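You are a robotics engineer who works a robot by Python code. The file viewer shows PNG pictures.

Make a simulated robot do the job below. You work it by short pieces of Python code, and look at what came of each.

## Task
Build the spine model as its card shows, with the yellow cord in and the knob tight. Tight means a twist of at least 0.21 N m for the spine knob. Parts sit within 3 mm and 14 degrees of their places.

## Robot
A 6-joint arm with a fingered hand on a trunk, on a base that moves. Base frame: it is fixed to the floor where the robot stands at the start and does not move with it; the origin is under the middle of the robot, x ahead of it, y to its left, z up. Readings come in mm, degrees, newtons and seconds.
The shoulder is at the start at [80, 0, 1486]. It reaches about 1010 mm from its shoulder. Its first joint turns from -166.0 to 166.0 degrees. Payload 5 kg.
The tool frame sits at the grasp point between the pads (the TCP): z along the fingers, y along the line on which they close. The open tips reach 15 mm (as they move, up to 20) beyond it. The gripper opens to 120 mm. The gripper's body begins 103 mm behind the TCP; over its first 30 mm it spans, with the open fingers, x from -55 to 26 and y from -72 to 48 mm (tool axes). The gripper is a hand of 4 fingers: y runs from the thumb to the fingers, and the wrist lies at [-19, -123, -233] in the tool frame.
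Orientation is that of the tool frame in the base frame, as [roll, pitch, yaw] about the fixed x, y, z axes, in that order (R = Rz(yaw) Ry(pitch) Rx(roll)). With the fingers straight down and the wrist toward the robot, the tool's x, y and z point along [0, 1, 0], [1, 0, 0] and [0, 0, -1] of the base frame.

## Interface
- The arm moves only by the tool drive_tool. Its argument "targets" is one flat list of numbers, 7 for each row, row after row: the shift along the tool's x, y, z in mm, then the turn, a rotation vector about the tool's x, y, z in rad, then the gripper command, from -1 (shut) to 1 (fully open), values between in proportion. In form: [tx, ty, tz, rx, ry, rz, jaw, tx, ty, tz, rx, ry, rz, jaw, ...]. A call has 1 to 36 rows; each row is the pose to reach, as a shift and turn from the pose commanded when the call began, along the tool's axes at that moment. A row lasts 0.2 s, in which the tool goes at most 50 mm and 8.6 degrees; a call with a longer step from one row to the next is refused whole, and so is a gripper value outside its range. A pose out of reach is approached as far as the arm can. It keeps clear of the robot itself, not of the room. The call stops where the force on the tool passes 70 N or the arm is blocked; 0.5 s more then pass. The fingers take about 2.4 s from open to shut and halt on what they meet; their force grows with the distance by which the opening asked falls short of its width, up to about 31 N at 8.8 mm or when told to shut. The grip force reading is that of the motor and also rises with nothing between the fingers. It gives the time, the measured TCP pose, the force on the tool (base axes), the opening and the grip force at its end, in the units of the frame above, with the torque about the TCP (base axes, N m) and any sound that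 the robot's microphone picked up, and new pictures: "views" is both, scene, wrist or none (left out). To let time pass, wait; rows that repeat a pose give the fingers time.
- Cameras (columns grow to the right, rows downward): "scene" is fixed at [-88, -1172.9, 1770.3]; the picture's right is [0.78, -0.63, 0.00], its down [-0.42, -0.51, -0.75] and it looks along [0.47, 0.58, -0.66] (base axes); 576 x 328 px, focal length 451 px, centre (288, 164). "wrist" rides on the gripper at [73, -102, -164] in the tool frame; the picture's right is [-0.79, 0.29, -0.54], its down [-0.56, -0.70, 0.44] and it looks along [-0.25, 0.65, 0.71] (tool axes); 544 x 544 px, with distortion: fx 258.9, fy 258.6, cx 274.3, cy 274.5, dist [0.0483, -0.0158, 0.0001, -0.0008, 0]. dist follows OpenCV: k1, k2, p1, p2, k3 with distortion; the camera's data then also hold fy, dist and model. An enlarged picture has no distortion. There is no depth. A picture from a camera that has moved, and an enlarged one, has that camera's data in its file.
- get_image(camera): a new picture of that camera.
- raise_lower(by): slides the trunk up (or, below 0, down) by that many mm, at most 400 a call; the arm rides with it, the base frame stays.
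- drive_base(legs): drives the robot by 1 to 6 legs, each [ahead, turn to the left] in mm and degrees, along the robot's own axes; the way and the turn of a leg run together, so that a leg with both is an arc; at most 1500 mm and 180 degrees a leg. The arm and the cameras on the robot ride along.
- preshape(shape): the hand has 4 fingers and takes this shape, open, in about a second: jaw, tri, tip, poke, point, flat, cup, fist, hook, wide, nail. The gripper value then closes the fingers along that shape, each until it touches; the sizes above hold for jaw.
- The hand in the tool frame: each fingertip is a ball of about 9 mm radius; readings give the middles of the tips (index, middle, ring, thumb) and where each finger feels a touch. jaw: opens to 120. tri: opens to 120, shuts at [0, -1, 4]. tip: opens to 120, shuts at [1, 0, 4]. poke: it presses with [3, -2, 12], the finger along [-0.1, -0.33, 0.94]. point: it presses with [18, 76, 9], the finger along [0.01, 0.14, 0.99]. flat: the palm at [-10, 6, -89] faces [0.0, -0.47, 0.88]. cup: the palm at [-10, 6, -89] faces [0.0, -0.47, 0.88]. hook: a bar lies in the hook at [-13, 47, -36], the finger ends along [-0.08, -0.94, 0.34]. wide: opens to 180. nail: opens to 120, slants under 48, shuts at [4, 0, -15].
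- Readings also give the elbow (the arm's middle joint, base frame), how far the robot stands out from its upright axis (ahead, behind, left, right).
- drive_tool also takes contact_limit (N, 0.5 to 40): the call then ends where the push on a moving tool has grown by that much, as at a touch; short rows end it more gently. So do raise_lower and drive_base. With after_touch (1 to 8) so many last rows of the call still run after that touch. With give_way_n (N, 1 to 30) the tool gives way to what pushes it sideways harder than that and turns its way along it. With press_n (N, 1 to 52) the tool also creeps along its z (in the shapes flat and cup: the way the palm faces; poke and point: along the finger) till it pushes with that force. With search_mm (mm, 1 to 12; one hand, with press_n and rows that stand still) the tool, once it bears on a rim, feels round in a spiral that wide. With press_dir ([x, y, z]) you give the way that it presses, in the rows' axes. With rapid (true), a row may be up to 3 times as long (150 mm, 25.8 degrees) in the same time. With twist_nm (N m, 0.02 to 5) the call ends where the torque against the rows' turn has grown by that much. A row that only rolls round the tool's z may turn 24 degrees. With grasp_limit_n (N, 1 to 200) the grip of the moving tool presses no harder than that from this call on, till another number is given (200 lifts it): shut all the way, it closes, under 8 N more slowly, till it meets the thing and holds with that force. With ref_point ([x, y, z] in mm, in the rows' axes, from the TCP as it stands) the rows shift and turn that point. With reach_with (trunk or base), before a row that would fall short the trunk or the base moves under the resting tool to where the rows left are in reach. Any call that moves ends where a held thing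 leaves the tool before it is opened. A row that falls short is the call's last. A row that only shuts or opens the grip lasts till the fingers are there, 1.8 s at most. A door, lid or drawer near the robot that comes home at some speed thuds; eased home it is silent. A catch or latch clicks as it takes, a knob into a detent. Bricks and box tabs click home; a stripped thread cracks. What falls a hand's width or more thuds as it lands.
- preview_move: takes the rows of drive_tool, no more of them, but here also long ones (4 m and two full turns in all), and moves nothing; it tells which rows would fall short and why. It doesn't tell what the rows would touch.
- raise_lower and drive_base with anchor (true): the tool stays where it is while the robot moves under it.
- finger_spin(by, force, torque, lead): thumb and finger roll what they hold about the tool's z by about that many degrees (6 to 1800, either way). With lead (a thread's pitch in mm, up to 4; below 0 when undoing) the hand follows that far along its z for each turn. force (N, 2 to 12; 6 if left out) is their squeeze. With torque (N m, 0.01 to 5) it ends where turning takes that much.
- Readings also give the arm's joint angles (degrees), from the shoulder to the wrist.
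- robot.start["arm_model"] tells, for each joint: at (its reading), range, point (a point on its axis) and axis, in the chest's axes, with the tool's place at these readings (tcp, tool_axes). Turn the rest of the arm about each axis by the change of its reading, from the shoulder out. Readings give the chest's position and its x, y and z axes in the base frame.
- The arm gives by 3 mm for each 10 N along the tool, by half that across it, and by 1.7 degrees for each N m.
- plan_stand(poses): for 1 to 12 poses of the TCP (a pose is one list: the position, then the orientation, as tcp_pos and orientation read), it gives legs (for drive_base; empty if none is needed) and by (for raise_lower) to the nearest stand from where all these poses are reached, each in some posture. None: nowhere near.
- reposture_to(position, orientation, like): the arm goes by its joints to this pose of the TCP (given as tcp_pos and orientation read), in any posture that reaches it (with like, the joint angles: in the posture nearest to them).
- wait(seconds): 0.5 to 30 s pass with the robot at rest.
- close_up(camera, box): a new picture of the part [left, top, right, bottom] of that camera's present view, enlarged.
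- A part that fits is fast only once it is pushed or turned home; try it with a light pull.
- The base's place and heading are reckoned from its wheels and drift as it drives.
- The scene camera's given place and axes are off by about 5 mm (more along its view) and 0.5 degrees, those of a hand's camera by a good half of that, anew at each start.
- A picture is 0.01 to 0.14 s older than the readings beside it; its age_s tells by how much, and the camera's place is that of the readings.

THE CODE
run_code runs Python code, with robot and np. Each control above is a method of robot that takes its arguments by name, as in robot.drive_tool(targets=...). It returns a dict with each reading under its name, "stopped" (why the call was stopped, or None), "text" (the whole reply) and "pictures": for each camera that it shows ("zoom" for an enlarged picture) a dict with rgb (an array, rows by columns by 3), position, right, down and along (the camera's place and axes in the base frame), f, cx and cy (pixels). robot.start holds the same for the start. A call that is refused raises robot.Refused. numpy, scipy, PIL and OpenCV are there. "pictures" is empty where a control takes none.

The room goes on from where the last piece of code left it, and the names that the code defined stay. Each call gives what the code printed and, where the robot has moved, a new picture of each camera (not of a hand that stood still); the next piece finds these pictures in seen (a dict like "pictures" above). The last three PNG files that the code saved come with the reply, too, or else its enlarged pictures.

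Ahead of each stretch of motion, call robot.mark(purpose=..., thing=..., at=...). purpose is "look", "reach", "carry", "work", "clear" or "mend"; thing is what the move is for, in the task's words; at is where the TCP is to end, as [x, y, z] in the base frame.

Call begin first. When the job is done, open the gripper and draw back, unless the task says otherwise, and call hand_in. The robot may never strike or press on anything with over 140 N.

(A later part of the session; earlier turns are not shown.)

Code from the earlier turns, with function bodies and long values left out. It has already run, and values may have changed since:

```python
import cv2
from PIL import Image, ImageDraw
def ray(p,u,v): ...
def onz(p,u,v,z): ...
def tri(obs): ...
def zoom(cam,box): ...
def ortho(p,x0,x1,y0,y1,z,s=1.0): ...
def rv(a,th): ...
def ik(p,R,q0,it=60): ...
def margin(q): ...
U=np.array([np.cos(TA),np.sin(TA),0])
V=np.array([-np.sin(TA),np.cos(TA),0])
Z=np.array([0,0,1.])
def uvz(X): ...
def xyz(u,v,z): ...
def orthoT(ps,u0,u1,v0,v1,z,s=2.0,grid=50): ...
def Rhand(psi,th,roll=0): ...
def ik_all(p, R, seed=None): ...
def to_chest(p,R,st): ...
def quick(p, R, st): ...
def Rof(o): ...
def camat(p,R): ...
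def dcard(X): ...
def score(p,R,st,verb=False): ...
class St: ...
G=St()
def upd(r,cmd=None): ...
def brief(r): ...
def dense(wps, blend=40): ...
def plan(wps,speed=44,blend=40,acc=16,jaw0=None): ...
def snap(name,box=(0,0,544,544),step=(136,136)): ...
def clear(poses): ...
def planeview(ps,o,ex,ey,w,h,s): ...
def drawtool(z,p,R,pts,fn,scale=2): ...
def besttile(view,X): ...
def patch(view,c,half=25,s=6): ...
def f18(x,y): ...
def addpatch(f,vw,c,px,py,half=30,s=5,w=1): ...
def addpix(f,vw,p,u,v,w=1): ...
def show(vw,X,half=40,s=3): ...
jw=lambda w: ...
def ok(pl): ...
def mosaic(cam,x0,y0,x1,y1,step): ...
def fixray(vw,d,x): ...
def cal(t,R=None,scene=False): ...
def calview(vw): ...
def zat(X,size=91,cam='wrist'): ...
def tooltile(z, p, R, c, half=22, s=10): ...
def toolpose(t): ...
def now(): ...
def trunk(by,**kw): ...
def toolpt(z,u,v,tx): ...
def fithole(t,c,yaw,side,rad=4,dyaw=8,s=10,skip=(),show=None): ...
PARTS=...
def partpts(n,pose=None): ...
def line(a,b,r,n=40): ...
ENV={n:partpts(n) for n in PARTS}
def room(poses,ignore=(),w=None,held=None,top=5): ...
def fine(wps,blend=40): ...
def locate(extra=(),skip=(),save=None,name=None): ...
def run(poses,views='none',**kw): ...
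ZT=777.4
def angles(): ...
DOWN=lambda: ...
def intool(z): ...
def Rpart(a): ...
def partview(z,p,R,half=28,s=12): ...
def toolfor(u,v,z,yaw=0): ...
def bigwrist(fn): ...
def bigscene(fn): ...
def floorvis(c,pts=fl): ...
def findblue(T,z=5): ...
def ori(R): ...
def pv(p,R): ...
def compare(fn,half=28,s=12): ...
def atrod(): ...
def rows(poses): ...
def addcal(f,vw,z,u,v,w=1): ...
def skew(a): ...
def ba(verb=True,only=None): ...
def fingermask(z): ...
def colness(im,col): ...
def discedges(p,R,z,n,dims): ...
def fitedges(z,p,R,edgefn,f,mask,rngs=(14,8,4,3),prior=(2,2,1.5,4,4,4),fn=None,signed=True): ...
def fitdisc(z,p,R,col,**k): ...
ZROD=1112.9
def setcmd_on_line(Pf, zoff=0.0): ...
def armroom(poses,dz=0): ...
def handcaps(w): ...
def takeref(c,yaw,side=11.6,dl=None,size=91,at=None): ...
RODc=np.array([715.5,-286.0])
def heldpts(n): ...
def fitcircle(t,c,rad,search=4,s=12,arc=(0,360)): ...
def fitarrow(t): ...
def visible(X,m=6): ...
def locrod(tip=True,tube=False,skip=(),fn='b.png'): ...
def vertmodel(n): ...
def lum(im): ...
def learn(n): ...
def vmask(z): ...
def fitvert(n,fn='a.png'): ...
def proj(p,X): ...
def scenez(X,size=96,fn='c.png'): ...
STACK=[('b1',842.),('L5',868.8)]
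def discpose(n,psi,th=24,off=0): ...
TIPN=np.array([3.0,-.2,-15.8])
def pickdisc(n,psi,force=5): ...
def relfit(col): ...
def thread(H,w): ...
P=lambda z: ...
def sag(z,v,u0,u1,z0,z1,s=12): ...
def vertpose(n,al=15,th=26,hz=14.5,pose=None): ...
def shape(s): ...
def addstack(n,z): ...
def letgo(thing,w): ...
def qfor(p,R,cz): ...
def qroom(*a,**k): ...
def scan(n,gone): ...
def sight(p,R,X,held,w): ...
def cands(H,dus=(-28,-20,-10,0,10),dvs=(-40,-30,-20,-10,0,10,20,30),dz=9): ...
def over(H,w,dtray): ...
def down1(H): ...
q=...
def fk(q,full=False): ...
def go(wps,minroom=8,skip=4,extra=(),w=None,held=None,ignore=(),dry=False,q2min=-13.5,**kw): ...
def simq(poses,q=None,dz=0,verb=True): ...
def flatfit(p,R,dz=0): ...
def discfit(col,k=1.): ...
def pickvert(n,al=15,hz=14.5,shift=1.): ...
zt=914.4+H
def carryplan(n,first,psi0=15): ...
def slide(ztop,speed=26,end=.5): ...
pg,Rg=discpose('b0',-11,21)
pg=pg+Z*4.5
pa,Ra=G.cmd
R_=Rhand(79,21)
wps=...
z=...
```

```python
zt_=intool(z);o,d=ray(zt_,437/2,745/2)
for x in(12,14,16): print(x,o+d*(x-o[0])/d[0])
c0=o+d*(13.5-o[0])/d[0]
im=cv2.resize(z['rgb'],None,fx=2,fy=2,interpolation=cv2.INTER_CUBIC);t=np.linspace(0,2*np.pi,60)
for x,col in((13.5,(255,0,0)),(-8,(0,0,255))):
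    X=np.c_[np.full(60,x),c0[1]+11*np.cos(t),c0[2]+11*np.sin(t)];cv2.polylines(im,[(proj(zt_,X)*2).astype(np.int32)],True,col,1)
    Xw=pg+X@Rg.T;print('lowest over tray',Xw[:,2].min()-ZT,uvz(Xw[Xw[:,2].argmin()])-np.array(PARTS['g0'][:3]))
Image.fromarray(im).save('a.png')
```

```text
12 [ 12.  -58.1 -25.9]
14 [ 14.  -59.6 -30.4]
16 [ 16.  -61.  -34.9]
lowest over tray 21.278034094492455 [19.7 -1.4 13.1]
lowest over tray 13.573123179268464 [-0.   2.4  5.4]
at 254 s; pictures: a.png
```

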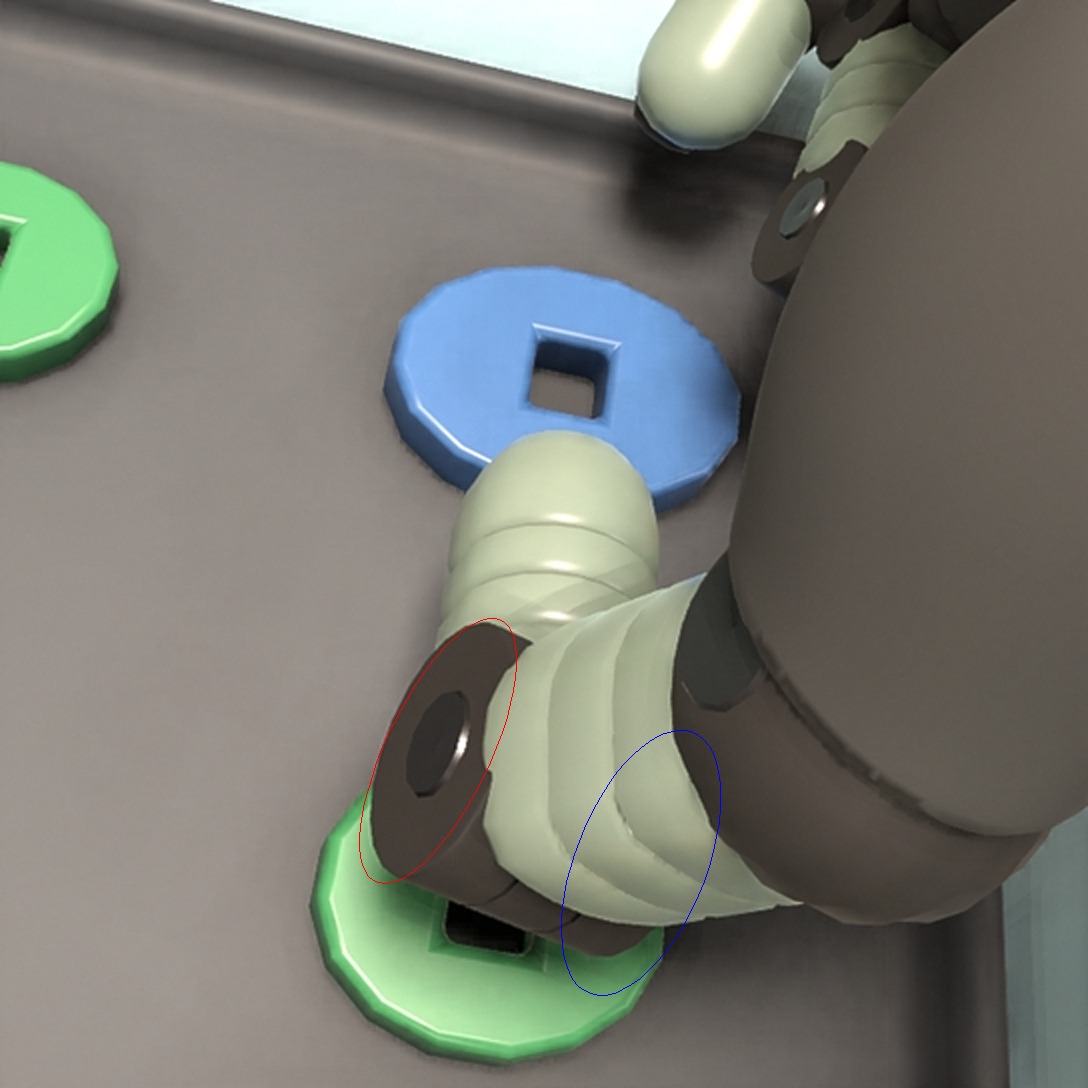

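```python
G.cmd=(G.wp.copy(),G.cmd[1]);pg,Rg=discpose('b0',-11,21);pg=pg+Z*3.3+U*.5
r=run([(pg+Z*h,Rg,jw(w_)) for h,w_ in((13,39),(8,38),(4,38),(1.5,38),(0,38))],contact_limit=3)
locate(skip=('g0',));T=np.array(G.r['fingertips']);print([uvz(G.wp+G.tR@T[k])-np.array([*PARTS['b0'][:2],ZT]) for k in(0,3)]);scenez(xyz(590,-95,790),64)
```

```text
t 255.8 uvz [ 594.5 -106.6  775.6] ori [179.7, -21.0, -31.3] F [0.5, 1.1, 1.9] T [-0.07, 0.04, -0.01] w 38.1 gf 0.0 q [-1.4, -10.5, 0.0, 82.0, -44.8, -67.8, 125.6] stopped None
    fingertips: [[3.0, 28.5, -14.8], [-11.7, -4.8, -56.2], [-33.0, -7.6, -65.0], [2.6, -30.0, -16.2]]
    touch: [[0.2, 41.1, -10.6], -, -, -]
    joints allow a turn about the tool's z of: [80.0, -30.0]
cmd [ 593.2 -108.3  775.6] read [ 594.5 -106.6  775.6] cam [ 593.6 -106.5  776.3] rot cam-cmd [-0.28, 0.16, -0.08]
delta [1.1 0.  0.3] world tool [ 594.7 -106.5  776.6] minus cmd [1.5 1.8 1. ] [('b0', 0.13, np.float64(89.7)), ('g1', 0.14, np.float64(89.8))]
[array([ -3.1, -26.4,  14.3]), array([ 7.2, 31.2, 15.1])]
at 256 s; pictures: scene, wrist, c.png
```

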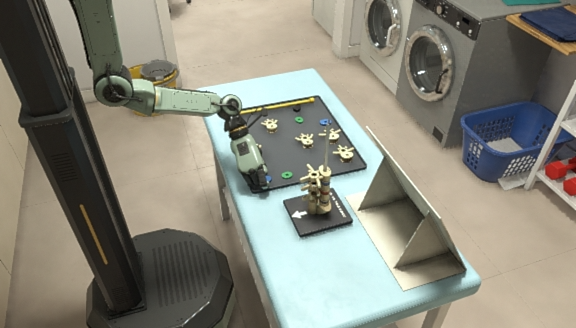

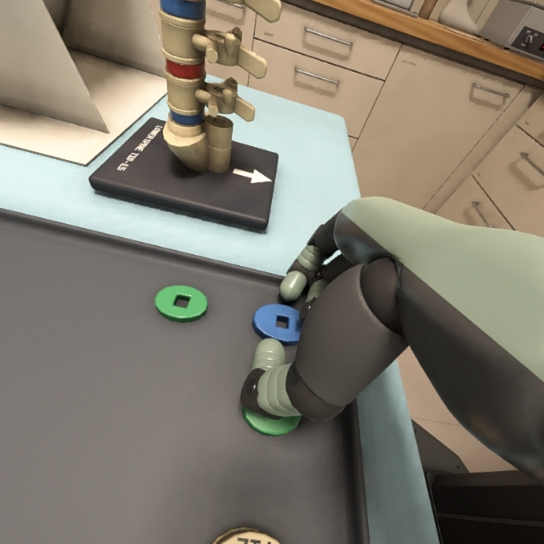

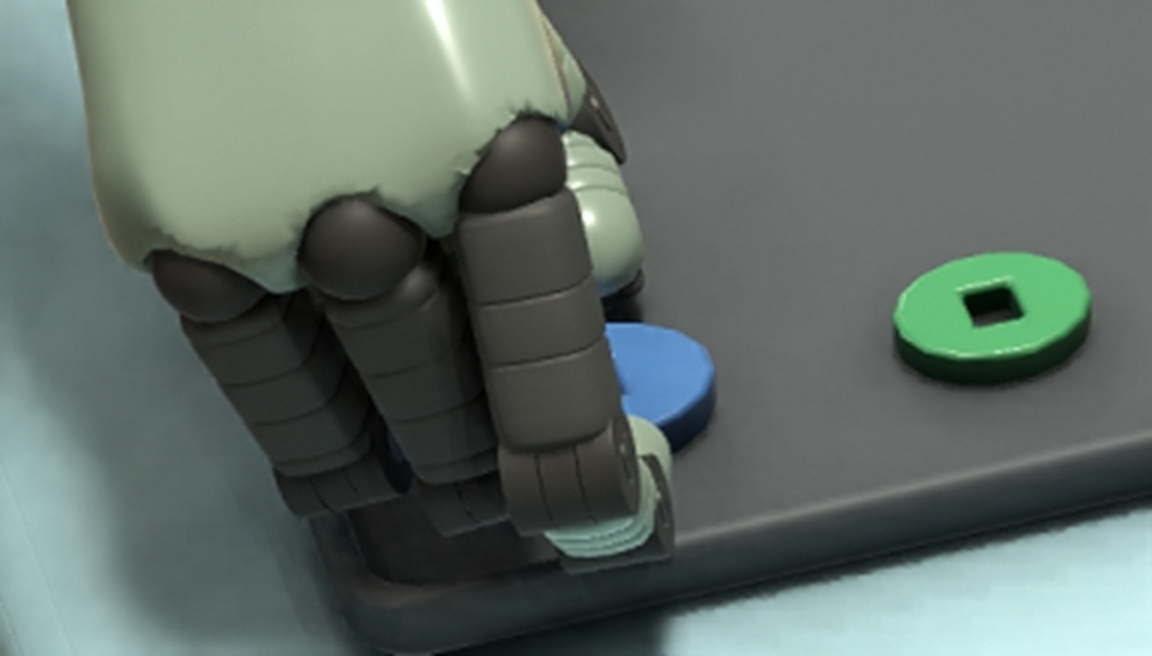

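```python
pa=G.cmd[0].copy()
run([(pa,Rg,jw(33)),(pa-V*1.2-U*1.,Rg,-1),(pa-V*1.2-U*1.,Rg,-1),(pa-V*1.2-U*1.,Rg,-1)],grasp_limit_n=5);angles()
locate(skip=('b0','g0'));takeref(PARTS['b0'][:3],-90)
G.cmd=(G.wp.copy(),Rg);print('tips over tray',[round(float((G.wp+G.tR@np.array(G.r['fingertips'][k]))[2]-ZT),1) for k in(0,3)])
z=zat(xyz(*PARTS['b0'][:3]),110);Image.fromarray(cv2.resize(z['rgb'],None,fx=2,fy=2,interpolation=cv2.INTER_CUBIC)).save('a.png')
```

```text
t 257.4 uvz [ 592.9 -107.3  775.6] ori [179.7, -20.9, -31.3] F [-0.3, -0.1, 2.1] T [-0.03, 0.02, -0.01] w 26.4 gf 4.1 q [-1.2, -10.8, 0.0, 82.3, -44.7, -67.7, 125.4] stopped None
    mean force: [0.15, -0.34, 1.61]
    fingertips: [[3.6, 21.2, -14.6], [-12.1, -2.4, -66.0], [-33.3, -5.7, -73.5], [3.4, -22.9, -17.1]]
    touch: [[-1.4, 15.8, -8.3], -, -, [-1.0, -14.2, -8.4]]
    joints allow a turn about the tool's z of: [80.0, -30.0]
index normal down deg 52.6 len 9.7 contact rel tcp [ -7.2 -14.6   7.3]
thumb normal down deg 47.6 len 13.1 contact rel tcp [-1.1 14.7  7.4]
cmd [ 592.2 -109.5  775.6] read [ 592.9 -107.3  775.6] cam [ 591.9 -108.2  776. ] rot cam-cmd [-0.21, 0.2, -0.07]
delta [1.5 0.6 0. ] world tool [ 593.4 -107.6  776. ] minus cmd [1.1 1.8 0.5] [('g1', 0.06, np.float64(89.4))]
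ref [ 589.4 -107.7  787.4] -90.5
in tool [  0.5   0.8 -12. ]
tips over tray [13.7, 15.7]
at 257 s; pictures: scene, wrist, a.png
```

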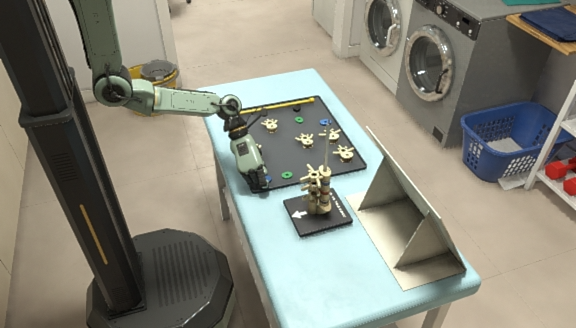

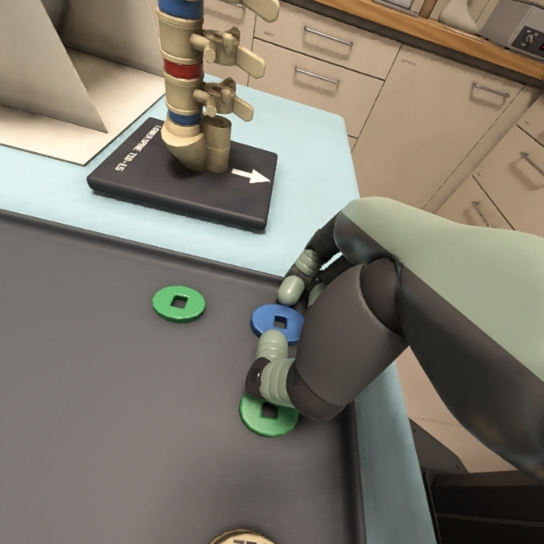

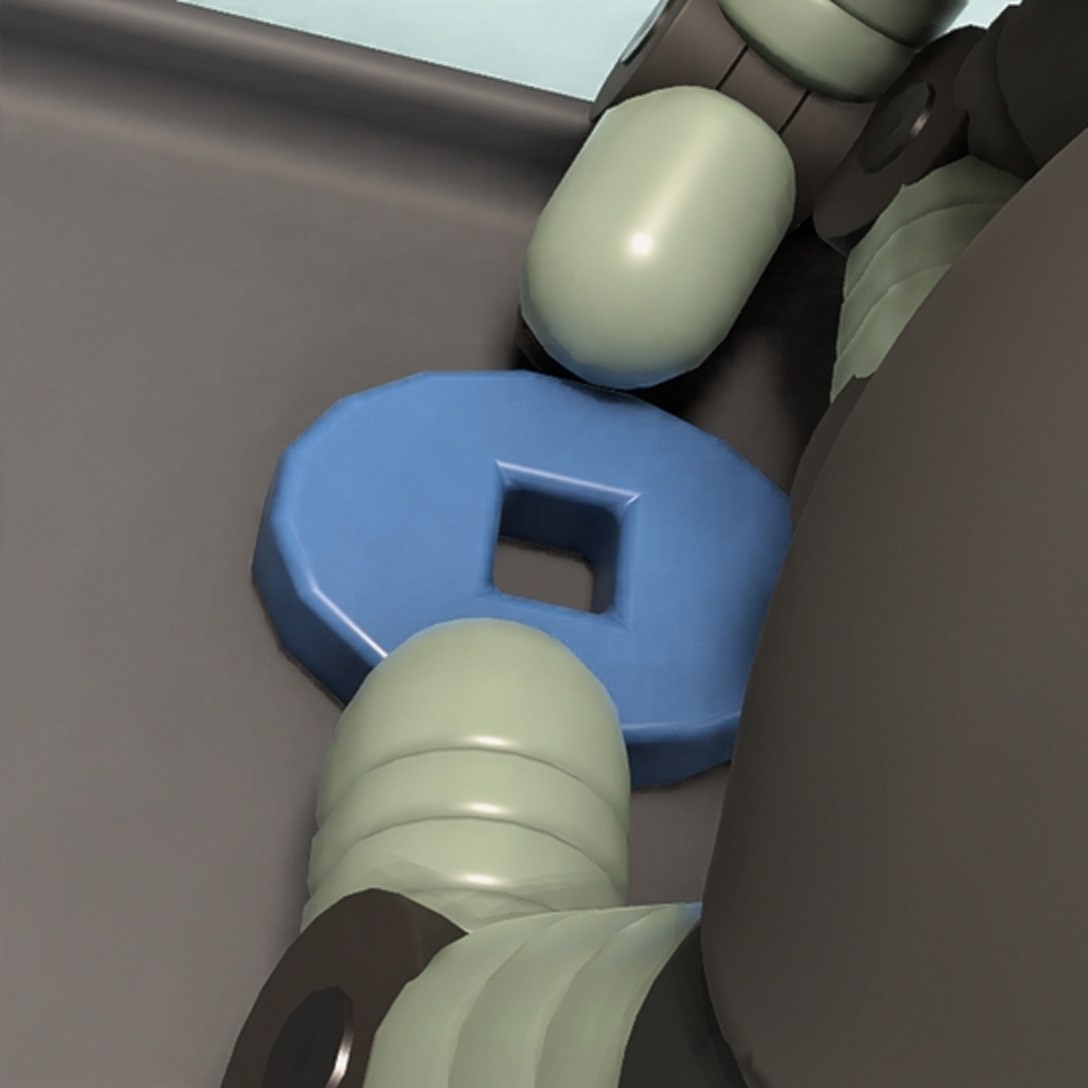

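```python
ENV.pop('b0');H=10;zt=STACK[-1][1]+H;w=28;robot.mark(purpose='carry',thing='blue disc',at=list(toolfor(*RODc,zt)[0]))
pa=G.cmd[0].copy();run([(pa+Z*h+U*k,Rg,-1) for h,k in((5,0),(13,0),(21,2),(29,6),(35,10))]);angles();compare('a.png');discfit('b');HP=heldpts('b0')
cands(H,dus=(-40,-30,-20,-10,0,10),dvs=(-30,-20,-10,0,10,20,30),dz=10);compare('b.png')
```

```text
t 258.8 uvz [ 603.3 -107.3  810.9] ori [179.8, -20.9, -31.4] F [0.0, -0.5, -0.5] T [-0.04, 0.0, -0.01] w 25.1 gf 2.7 q [-1.0, -11.1, 0.0, 88.9, -43.1, -72.2, 120.6] stopped None
    fingertips: [[3.6, 21.2, -14.6], [-11.1, -4.3, -63.0], [-33.4, -6.8, -72.5], [3.4, -22.9, -17.1]]
    touch: [[-1.3, 16.5, -7.7], -, -, [-2.3, -15.3, -7.4]]
    joints allow a turn about the tool's z of: [80.0, -20.0]
index normal down deg 58.0 len 9.7 contact rel tcp [ -7.1 -15.4   6.8]
thumb normal down deg 54.6 len 13.6 contact rel tcp [-1.7 16.   6. ]
cmd [ 603.4 -107.6  811. ] read [ 603.3 -107.3  810.9] cam [ 604.5 -109.4  810.9] rot cam-cmd [-0.19, 0.24, -0.15]
  fit shift [-0.1, 0.39, 0.0] turn [-0.0, -0.0, 0.0] n 80 med px 0.36
  fit shift [-0.04, 0.11, 0.03] turn [-1.4, 1.9, 0.8] n 81 med px 0.24
in hand [  0.6   0.8 -12. ] turn [-1.4  1.9  0.8]
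cmd [ 603.4 -107.6  811. ] read [ 603.3 -107.3  810.9] cam [ 604.5 -109.4  810.9] rot cam-cmd [-0.19, 0.24, -0.15]
at 259 s; pictures: scene, wrist, a.png, b.png
```

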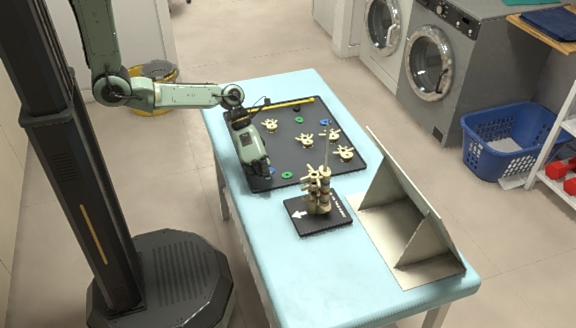

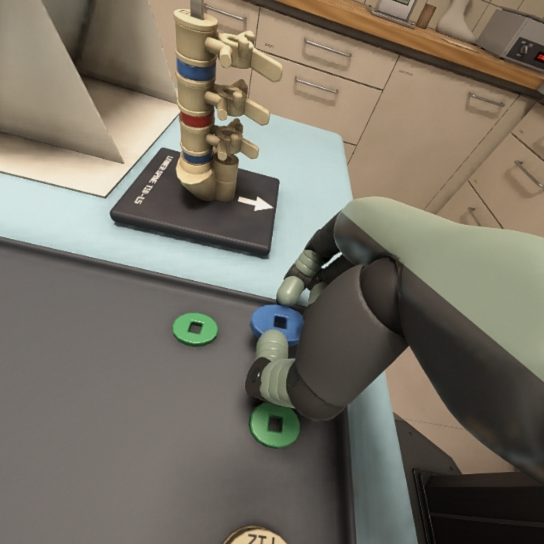

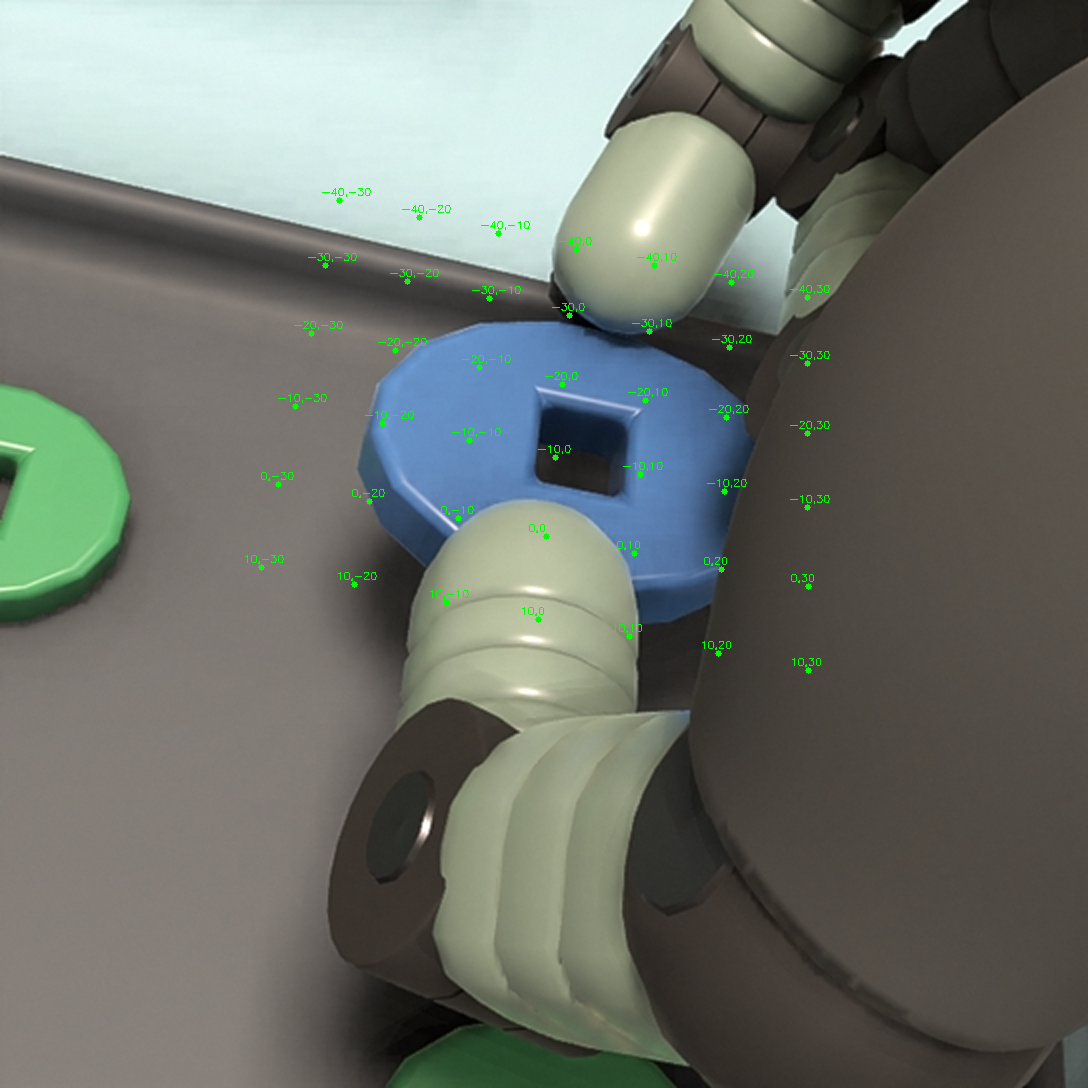

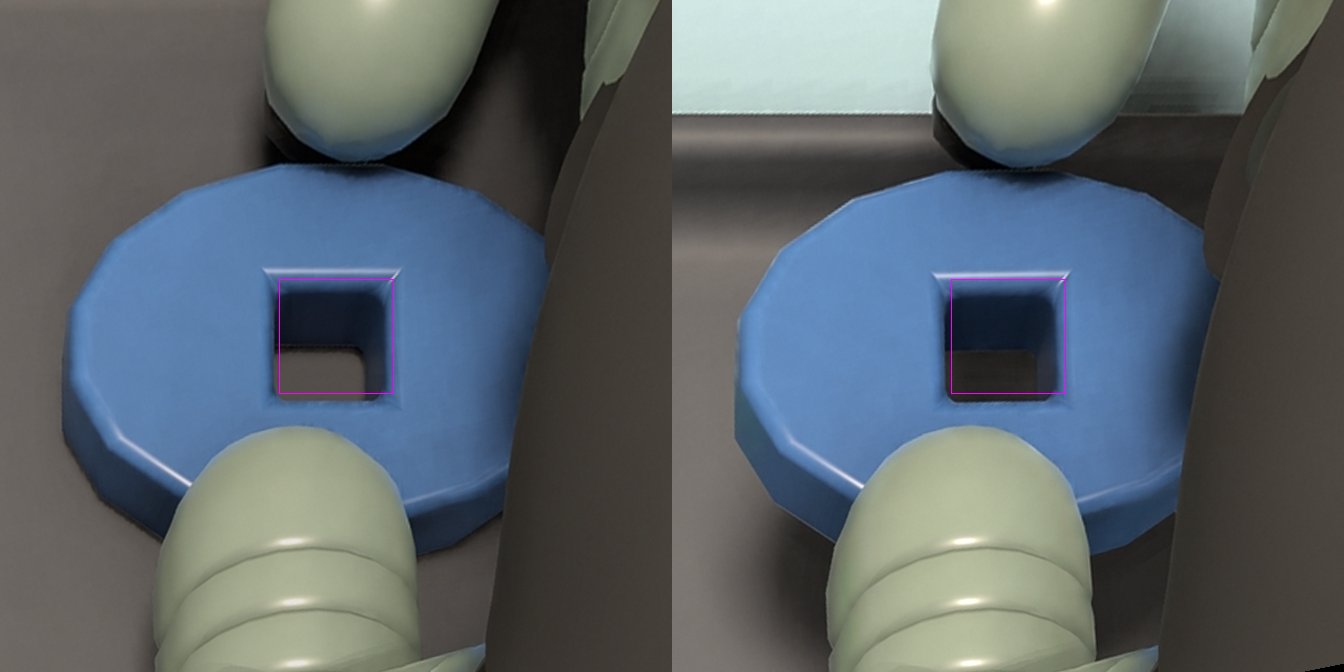

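```python
pv_,Rv=toolfor(RODc[0]-31,RODc[1]-13,ZROD+H+11);print(uvz(pv_))
wps=[(xyz(675,-115,890),Rhand(0,21),-1,50),(xyz(680,-175,1060),Rhand(40,21),-1,60),(xyz(655,-265,1128),Rhand(70,21),-1,30),(pv_,Rv,-1)]
if go(wps,held=HP,w=w,minroom=8,speed=40,acc=9): atrod();discfit('b',.8);locrod(fn='c.png')
```

```text
[ 684.9 -294.9 1122.6]
rows 18 ikerr 0.0001 maxstep 13.0 min [  -0.2  -11.1    0.    90.2  -42.6 -100.7  -19.6] max [ 54.   22.6   0.  123.3  41.3 -68.3 118.4] end [  54.    22.6    0.    99.9   41.3 -100.1  -19.6]
arm room [('T12', (167, 0)), ('rim', (181, 0)), ('g0', (192, 0))]
room [('rod', (17.8, 'held', 44)), ('g1', (49.2, 'held', 0)), ('rim', (54.7, 'held', 0)), ('g0', (58.9, 'thumb', 0)), ('stack', (61.6, 'index', 8))]
t 262.9 uvz [ 687.4 -292.8 1123. ] ori [178.3, -22.5, 58.8] F [0.3, 0.7, -0.2] T [-0.01, 0.01, -0.01] w 24.6 gf 2.7 q [53.5, 22.5, 0.0, 100.2, 40.8, -99.9, -19.1] stopped None
    fingertips: [[3.6, 21.2, -14.6], [-11.0, -3.4, -66.8], [-33.1, -5.5, -74.8], [3.0, -23.3, -16.0]]
    touch: [[-1.5, 14.7, -8.0], -, -, [-1.7, -15.6, -6.3]]
    joints allow a turn about the tool's z of: [70.0, -50.0]
index normal down deg 51.1 len 10.6 contact rel tcp [13.3 -7.3  7.2]
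thumb normal down deg 52.8 len 13.2 contact rel tcp [-16.2  -0.8   4.7]
cmd [ 684.9 -294.9 1122.6] read [ 687.4 -292.8 1123. ] cam [ 687.9 -292.8 1123.3] rot cam-cmd [0.03, 0.27, -0.16]
pred tip px [477.  460.9]
  fit shift [-0.61, 0.94, -0.64] turn [-3.7, -1.4, -1.4] n 87 med px 0.17
in hand [  1.    0.  -11.1] turn [-3.  -1.1 -1.4]
cmd [ 684.9 -294.9 1122.6] read [ 687.4 -292.8 1123. ] cam [ 687.9 -292.8 1123.3] rot cam-cmd [0.03, 0.27, -0.16]
delta [ 0.  -1.8 -0.8] world tool [ 687.9 -294.6 1122.5] minus cmd [ 3.   0.3 -0.1] [('L2', 0.21, np.float64(-90.5)), ('L1', 0.22, np.float64(-90.0)), ('T10', 0.03, np.float64(-90.0)), ('b2', 0.34, np.float64(81.1)), ('g0', 0.62, np.float64(90.0)), ('g1', 0.14, np.float64(89.5))]
ROD delta [-0.2 -1.9 -0.9] world tool [ 687.7 -294.7 1122.4] minus cmd [ 2.8  0.2 -0.2] [('L2', 0.44), ('L1', 0.45), ('T10', 0.23), ('b2', 0.31), ('g0', 0.45), ('g1', 0.3), ('arrow', 0.3), ('tip', 0.05)]
at 263 s; pictures: scene, wrist, a.png, b.png, c.png
```

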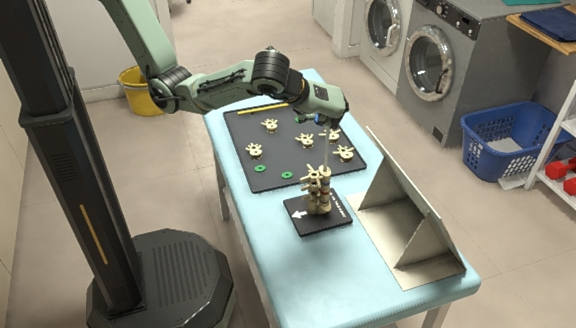

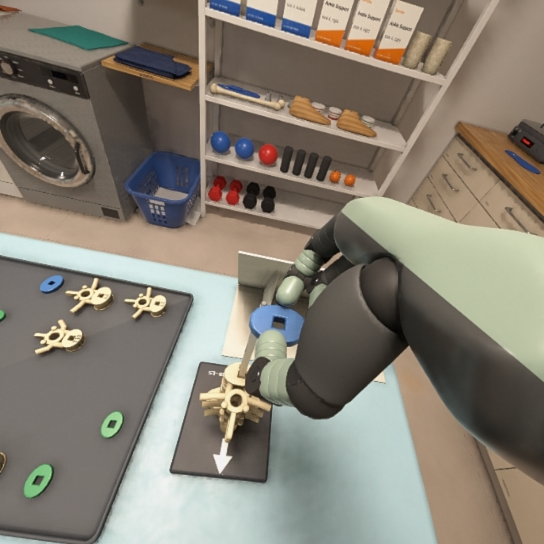

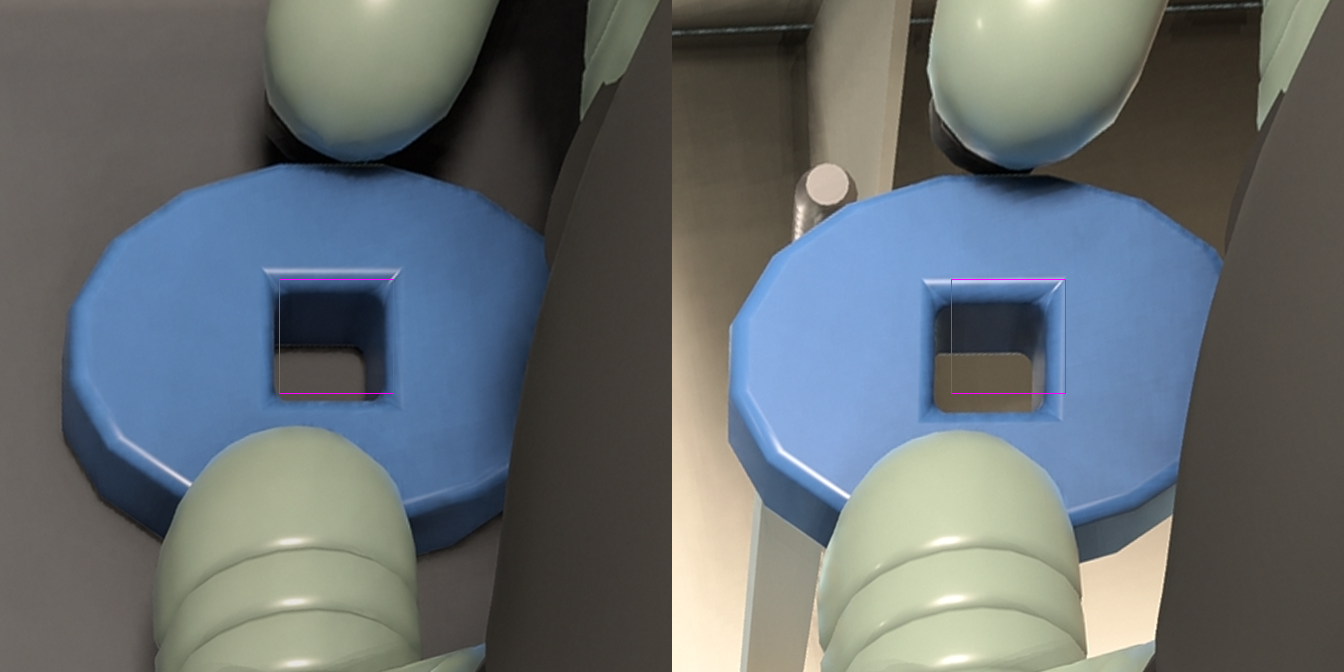

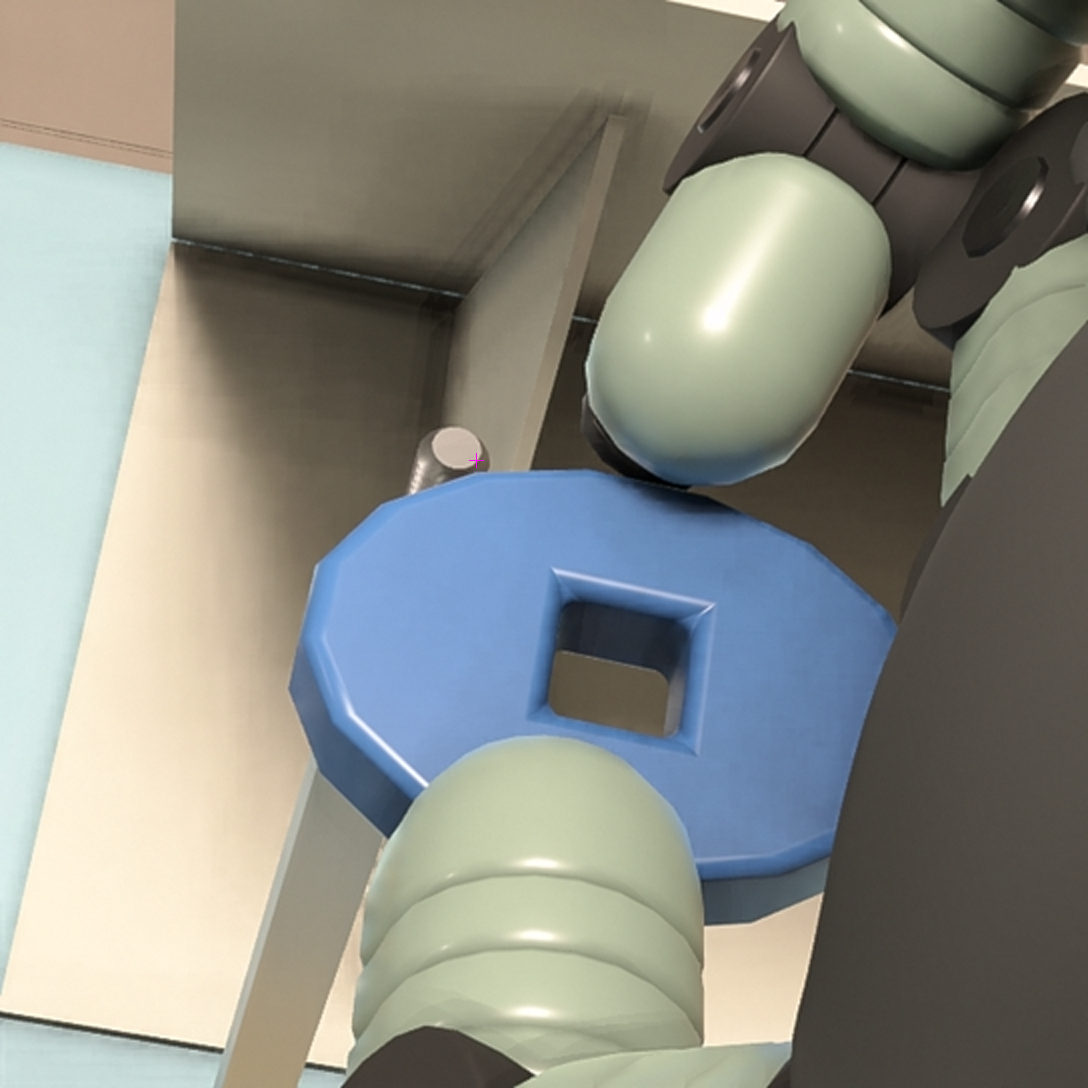

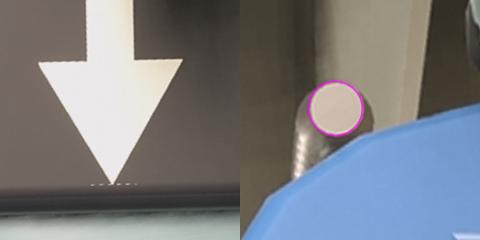

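```python
discfit('b',1.);G.off=np.array([-.3,.6])
e=over(H,w,np.zeros(3));angles();compare('a.png');hp0=G.hp.copy();hR0=G.hR.copy();discfit('b',1.);print('moved',G.hp-hp0)
if e is not False and np.hypot(*e[:2])<1.8 and np.linalg.norm(G.hp-hp0)<1.2:
    G.off=G.off-.5*e[:2]+np.array([0,.3]);down1(H)
```

```text
fit shift [-0.61, 0.94, -0.64] turn [-3.7, -1.4, -1.4] n 87 med px 0.17
in hand [  1.    0.  -11.1] turn [-3.7 -1.4 -1.4]
tilt of hand 24.2
room [('rod', (7.0, 'index', 0))]
t 264.0 uvz [ 714.6 -279.3 1114.3] ori [-177.7, -24.0, 59.5] F [-0.6, -0.4, -0.6] T [0.01, 0.02, 0.02] w 25.4 gf 3.2 q [49.9, 25.6, 0.0, 94.4, 39.3, -100.5, -17.9] stopped None
    fingertips: [[3.6, 21.2, -14.6], [-12.5, -3.5, -63.7], [-32.8, -7.5, -73.5], [3.0, -23.3, -16.0]]
    touch: [[-1.2, 15.9, -8.0], -, -, [-1.9, -14.8, -6.8]]
    joints allow a turn about the tool's z of: [70.0, -60.0]
cmd [ 715.4 -281.7 1115.9] read [ 714.6 -279.3 1114.3] cam [ 714.  -280.8 1115.2] rot cam-cmd [-0.05, 0.35, -0.14]
delta [-0.3 -0.3 -0.9] world tool [ 713.7 -281.1 1114.3] minus cmd [-1.7  0.6 -1.6] [('L2', 0.25, np.float64(-90.0)), ('L1', 0.27, np.float64(-90.0)), ('T10', 0.1, np.float64(-90.0)), ('b2', 0.27, np.float64(80.8)), ('g0', 0.59, np.float64(89.7)), ('g1', 0.22, np.float64(89.5)), ('g2', 0.35, np.float64(8.2))]
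hole bottom minus tip [-2.   1.2  1.9] part rot [-0.   0.3 -0.1]
index normal down deg 53.1 len 9.7 contact rel tcp [15.2 -6.9  6.2]
thumb normal down deg 52.7 len 13.4 contact rel tcp [-15.1  -2.1   6. ]
cmd [ 715.4 -281.7 1115.9] read [ 714.6 -279.3 1114.3] cam [ 714.  -280.8 1115.2] rot cam-cmd [-0.05, 0.35, -0.14]
  fit shift [-0.11, 0.53, -0.86] turn [-3.9, -0.8, -1.0] n 85 med px 0.18
in hand [  0.6   0.6 -11. ] turn [-3.9 -0.8 -1. ]
moved [-0.4  0.6  0.1]
at 264 s; pictures: scene, wrist, a.png
```

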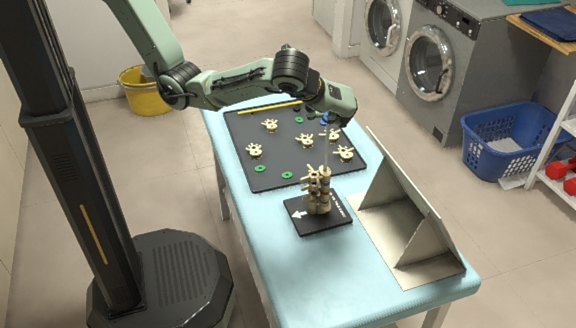

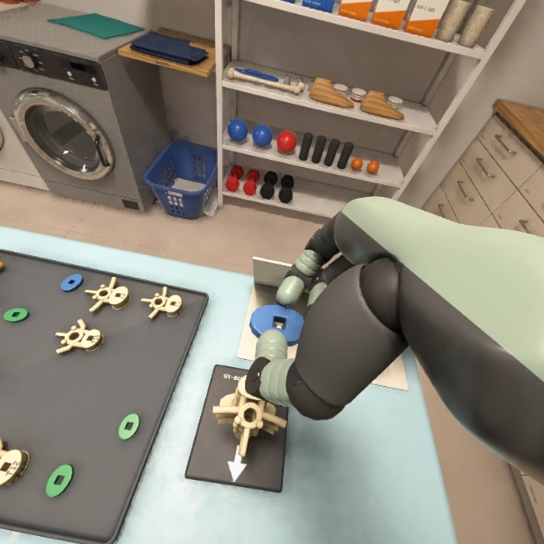

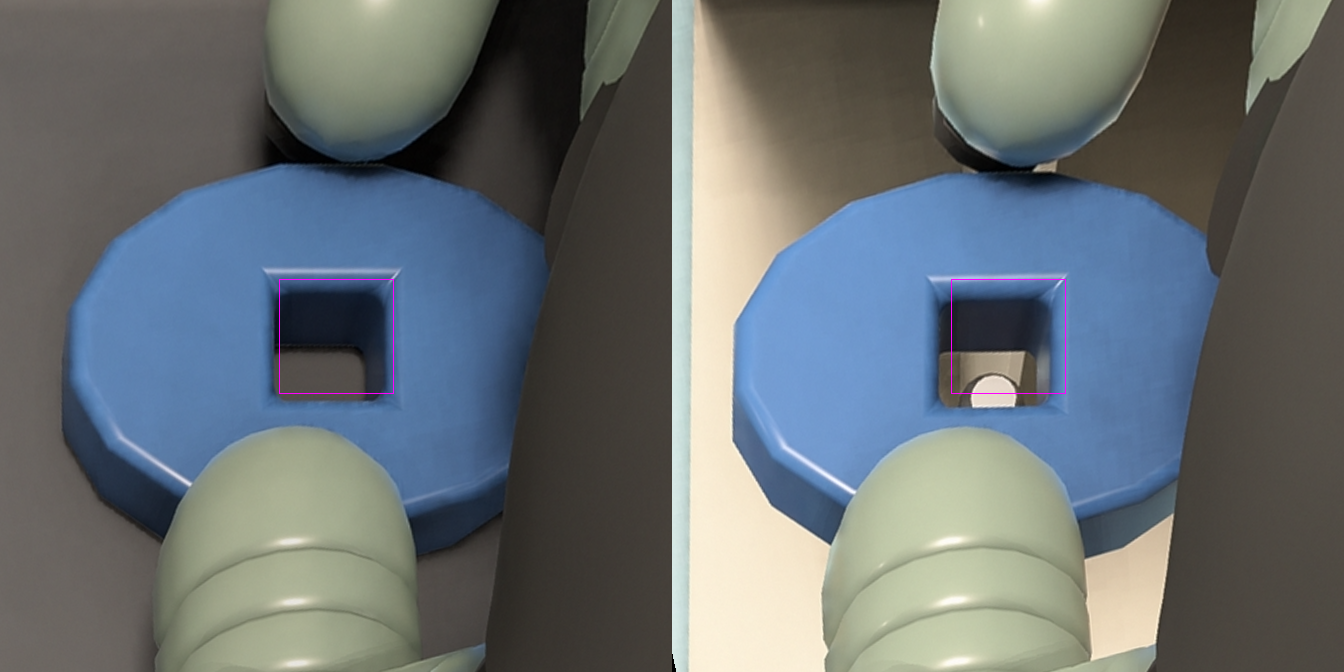

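```python
locrod(fn='c.png');b=G.wp+G.tR@(G.hp+G.hR@np.array([0,0,-H]));e=uvz(b)-np.array([*RODc,ZROD]);print(e)
if np.hypot(*e[:2])<3:
    G.cmd=(G.wp.copy(),G.cmd[1]);G.off=np.array([0,.2])
    r=run([P(z) for z in [ZROD+H+e[2]-.5]+list(np.linspace(ZROD+H+e[2],1088,7)[1:])],contact_limit=4);angles();compare('a.png')
```

```text
cmd [ 715.4 -281.7 1115.9] read [ 714.6 -279.3 1114.3] cam [ 714.  -280.8 1115.2] rot cam-cmd [-0.05, 0.35, -0.14]
delta [-0.3 -0.3 -0.9] world tool [ 713.7 -281.1 1114.3] minus cmd [-1.7  0.6 -1.6] [('L2', 0.25, np.float64(-90.0)), ('L1', 0.27, np.float64(-90.0)), ('T10', 0.1, np.float64(-90.0)), ('b2', 0.27, np.float64(80.6)), ('g0', 0.59, np.float64(89.8)), ('g1', 0.22, np.float64(89.5)), ('g2', 0.34, np.float64(8.3))]
ROD delta [-0.3 -0.3 -0.9] world tool [ 713.7 -281.1 1114.3] minus cmd [-1.7  0.7 -1.6] [('L2', 0.17), ('L1', 0.2), ('T10', 0.08), ('b2', 0.34), ('g0', 0.67), ('g1', 0.14), ('g2', 0.41), ('arrow', 0.41), ('tip', 0.03)]
[-1.6  0.9  1.7]
t 266.0 uvz [ 714.7 -282.  1076.3] ori [-178.2, -24.5, 59.6] F [-0.5, -0.5, 0.2] T [0.0, 0.0, -0.03] w 25.5 gf 3.0 q [50.2, 23.7, 0.0, 90.3, 39.5, -95.8, -21.7] stopped None
    fingertips: [[3.6, 21.2, -14.6], [-12.5, -3.5, -63.7], [-32.8, -7.5, -73.5], [3.0, -23.3, -16.0]]
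    touch: [[-1.6, 15.3, -9.0], -, -, [-2.2, -15.1, -7.0]]
    joints allow a turn about the tool's z of: [80.0, -80.0]
index normal down deg 47.2 len 9.7 contact rel tcp [14.5 -7.6  7.1]
thumb normal down deg 53.0 len 13.2 contact rel tcp [-15.5  -2.4   5.9]
cmd [ 715.3 -281.7 1077.8] read [ 714.7 -282.  1076.3] cam [ 715.1 -281.1 1075.9] rot cam-cmd [0.09, 0.33, 0.2]
at 266 s; pictures: scene, wrist, c.png, a.png
```

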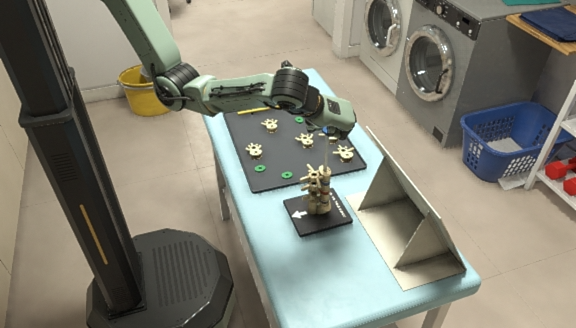

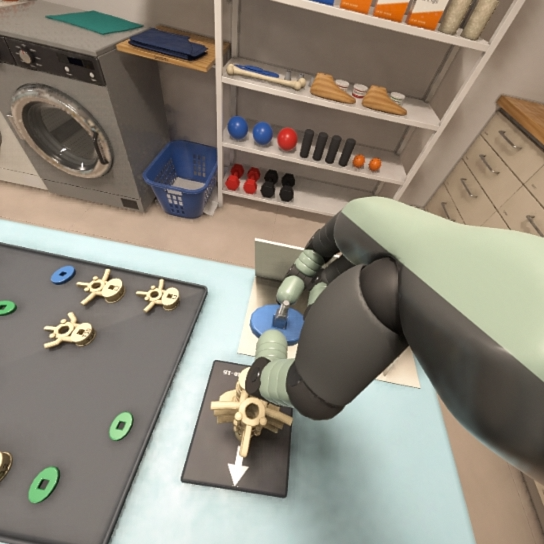

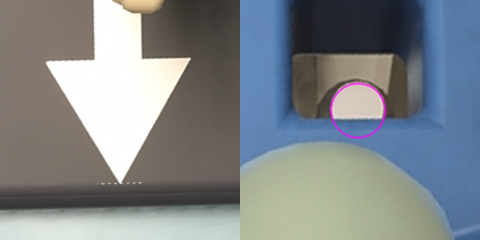

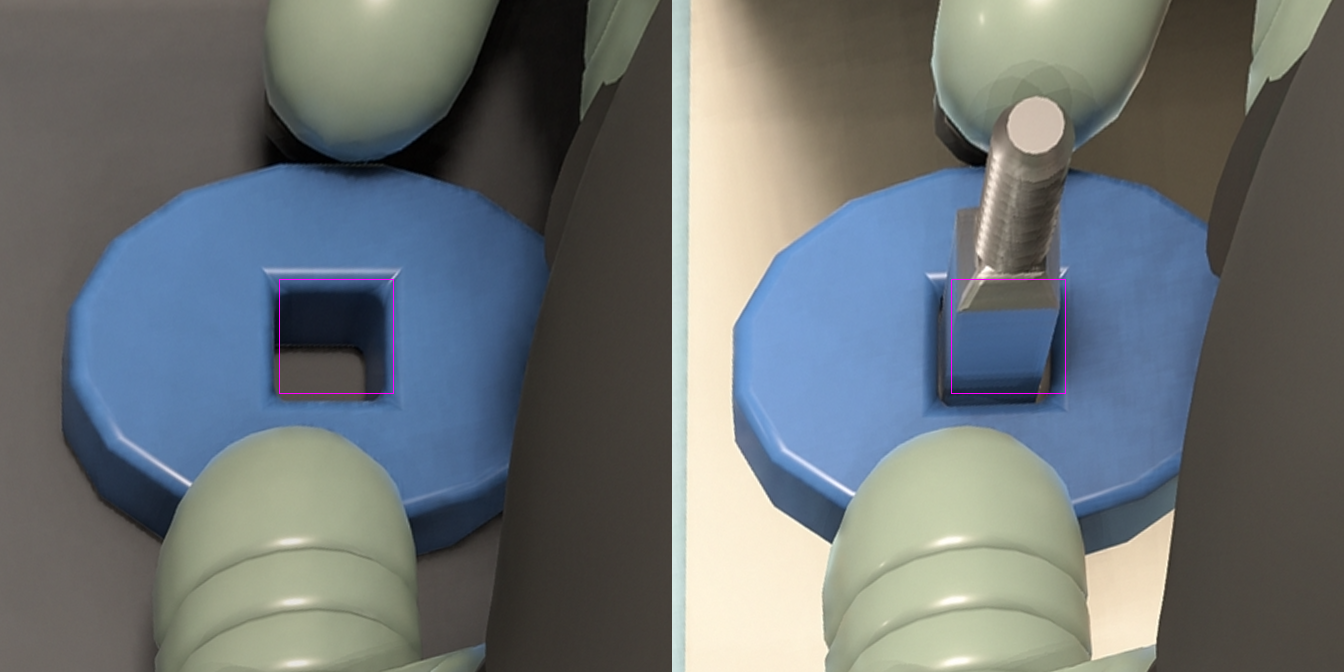

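```python
G.off=np.array([.3,.2])
if slide(zt,end=1.5): scenez(xyz(*RODc,zt-20),64)
for n in('L2','L1'):
    pg,Rg,wg=vertpose(n);print(n,[None if (q:=qfor(pg,Rg,cz)) is None else np.round(q[[0,1,3,4,5,6]]).tolist() for cz in(1480,1500,1520,1536)])
for psi in(-10,0,10):
    pg,Rg=discpose('b2',psi);print('b2',psi,[None if (q:=qfor(pg,Rg,cz)) is None else np.round(q[[0,1,3,4,5,6]]).tolist() for cz in(1380,1400,1420,1450)])
```

```text
rows 11 ikerr 0.0001 maxstep 3.4 min [ 50.2  21.3   0.   70.9  39.4 -94.7 -35.6] max [ 50.3  23.5   0.   89.6  40.3 -78.7 -22.3] end [ 50.2  21.4   0.   70.9  40.3 -78.7 -35.6]
t 268.3 uvz [ 714.7 -282.1  941.5] ori [-178.4, -24.5, 59.7] F [1.8, 0.7, 1.4] T [-0.03, -0.01, 0.0] w 25.2 gf 3.1 q [50.2, 21.4, 0.0, 71.0, 40.2, -79.0, -35.6] stopped None
    fingertips: [[3.6, 21.2, -14.6], [-12.4, -3.8, -64.5], [-33.0, -7.6, -74.3], [3.0, -23.3, -16.0]]
    touch: [[-1.2, 15.4, -7.7], -, -, [-1.5, -15.3, -6.3]]
    joints allow a turn about the tool's z of: [140.0, -40.0]
index normal down deg 52.7 len 10.2 contact rel tcp [14.7 -6.8  6.1]
thumb normal down deg 54.7 len 13.4 contact rel tcp [-15.6  -1.5   5.5]
cmd [ 715.6 -281.7  940.6] read [ 714.7 -282.1  941.5] cam [ 715.3 -282.   941.2] rot cam-cmd [-0.01, 0.14, 0.24]
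top [ 715.5 -286.   951.4] aim 949.3
L2 [[-10.0, 18.0, 60.0, -43.0, -57.0, 111.0], [-10.0, 19.0, 54.0, -45.0, -54.0, 115.0], [-10.0, 21.0, 48.0, -47.0, -51.0, 119.0], [-10.0, 23.0, 41.0, -50.0, -48.0, 124.0]]
L1 [[2.0, 18.0, 60.0, -38.0, -49.0, 99.0], [2.0, 19.0, 54.0, -41.0, -46.0, 103.0], [2.0, 21.0, 48.0, -44.0, -42.0, 108.0], [2.0, 23.0, 41.0, -48.0, -39.0, 112.0]]
b2 -10 [[-23.0, 39.0, 39.0, -43.0, -84.0, 138.0], [-23.0, 41.0, 31.0, -44.0, -80.0, 142.0], None, None]
b2 0 [[-22.0, 32.0, 52.0, -43.0, -81.0, 126.0], [-22.0, 33.0, 46.0, -44.0, -78.0, 129.0], [-22.0, 35.0, 39.0, -45.0, -74.0, 133.0], [-22.0, 41.0, 21.0, -48.0, -66.0, 142.0]]
b2 10 [[-21.0, 27.0, 60.0, -42.0, -76.0, 115.0], [-21.0, 27.0, 56.0, -43.0, -73.0, 118.0], [-21.0, 29.0, 50.0, -44.0, -70.0, 121.0], [-21.0, 31.0, 40.0, -46.0, -64.0, 127.0]]
at 268 s; pictures: scene, wrist, a.png, c.png
```

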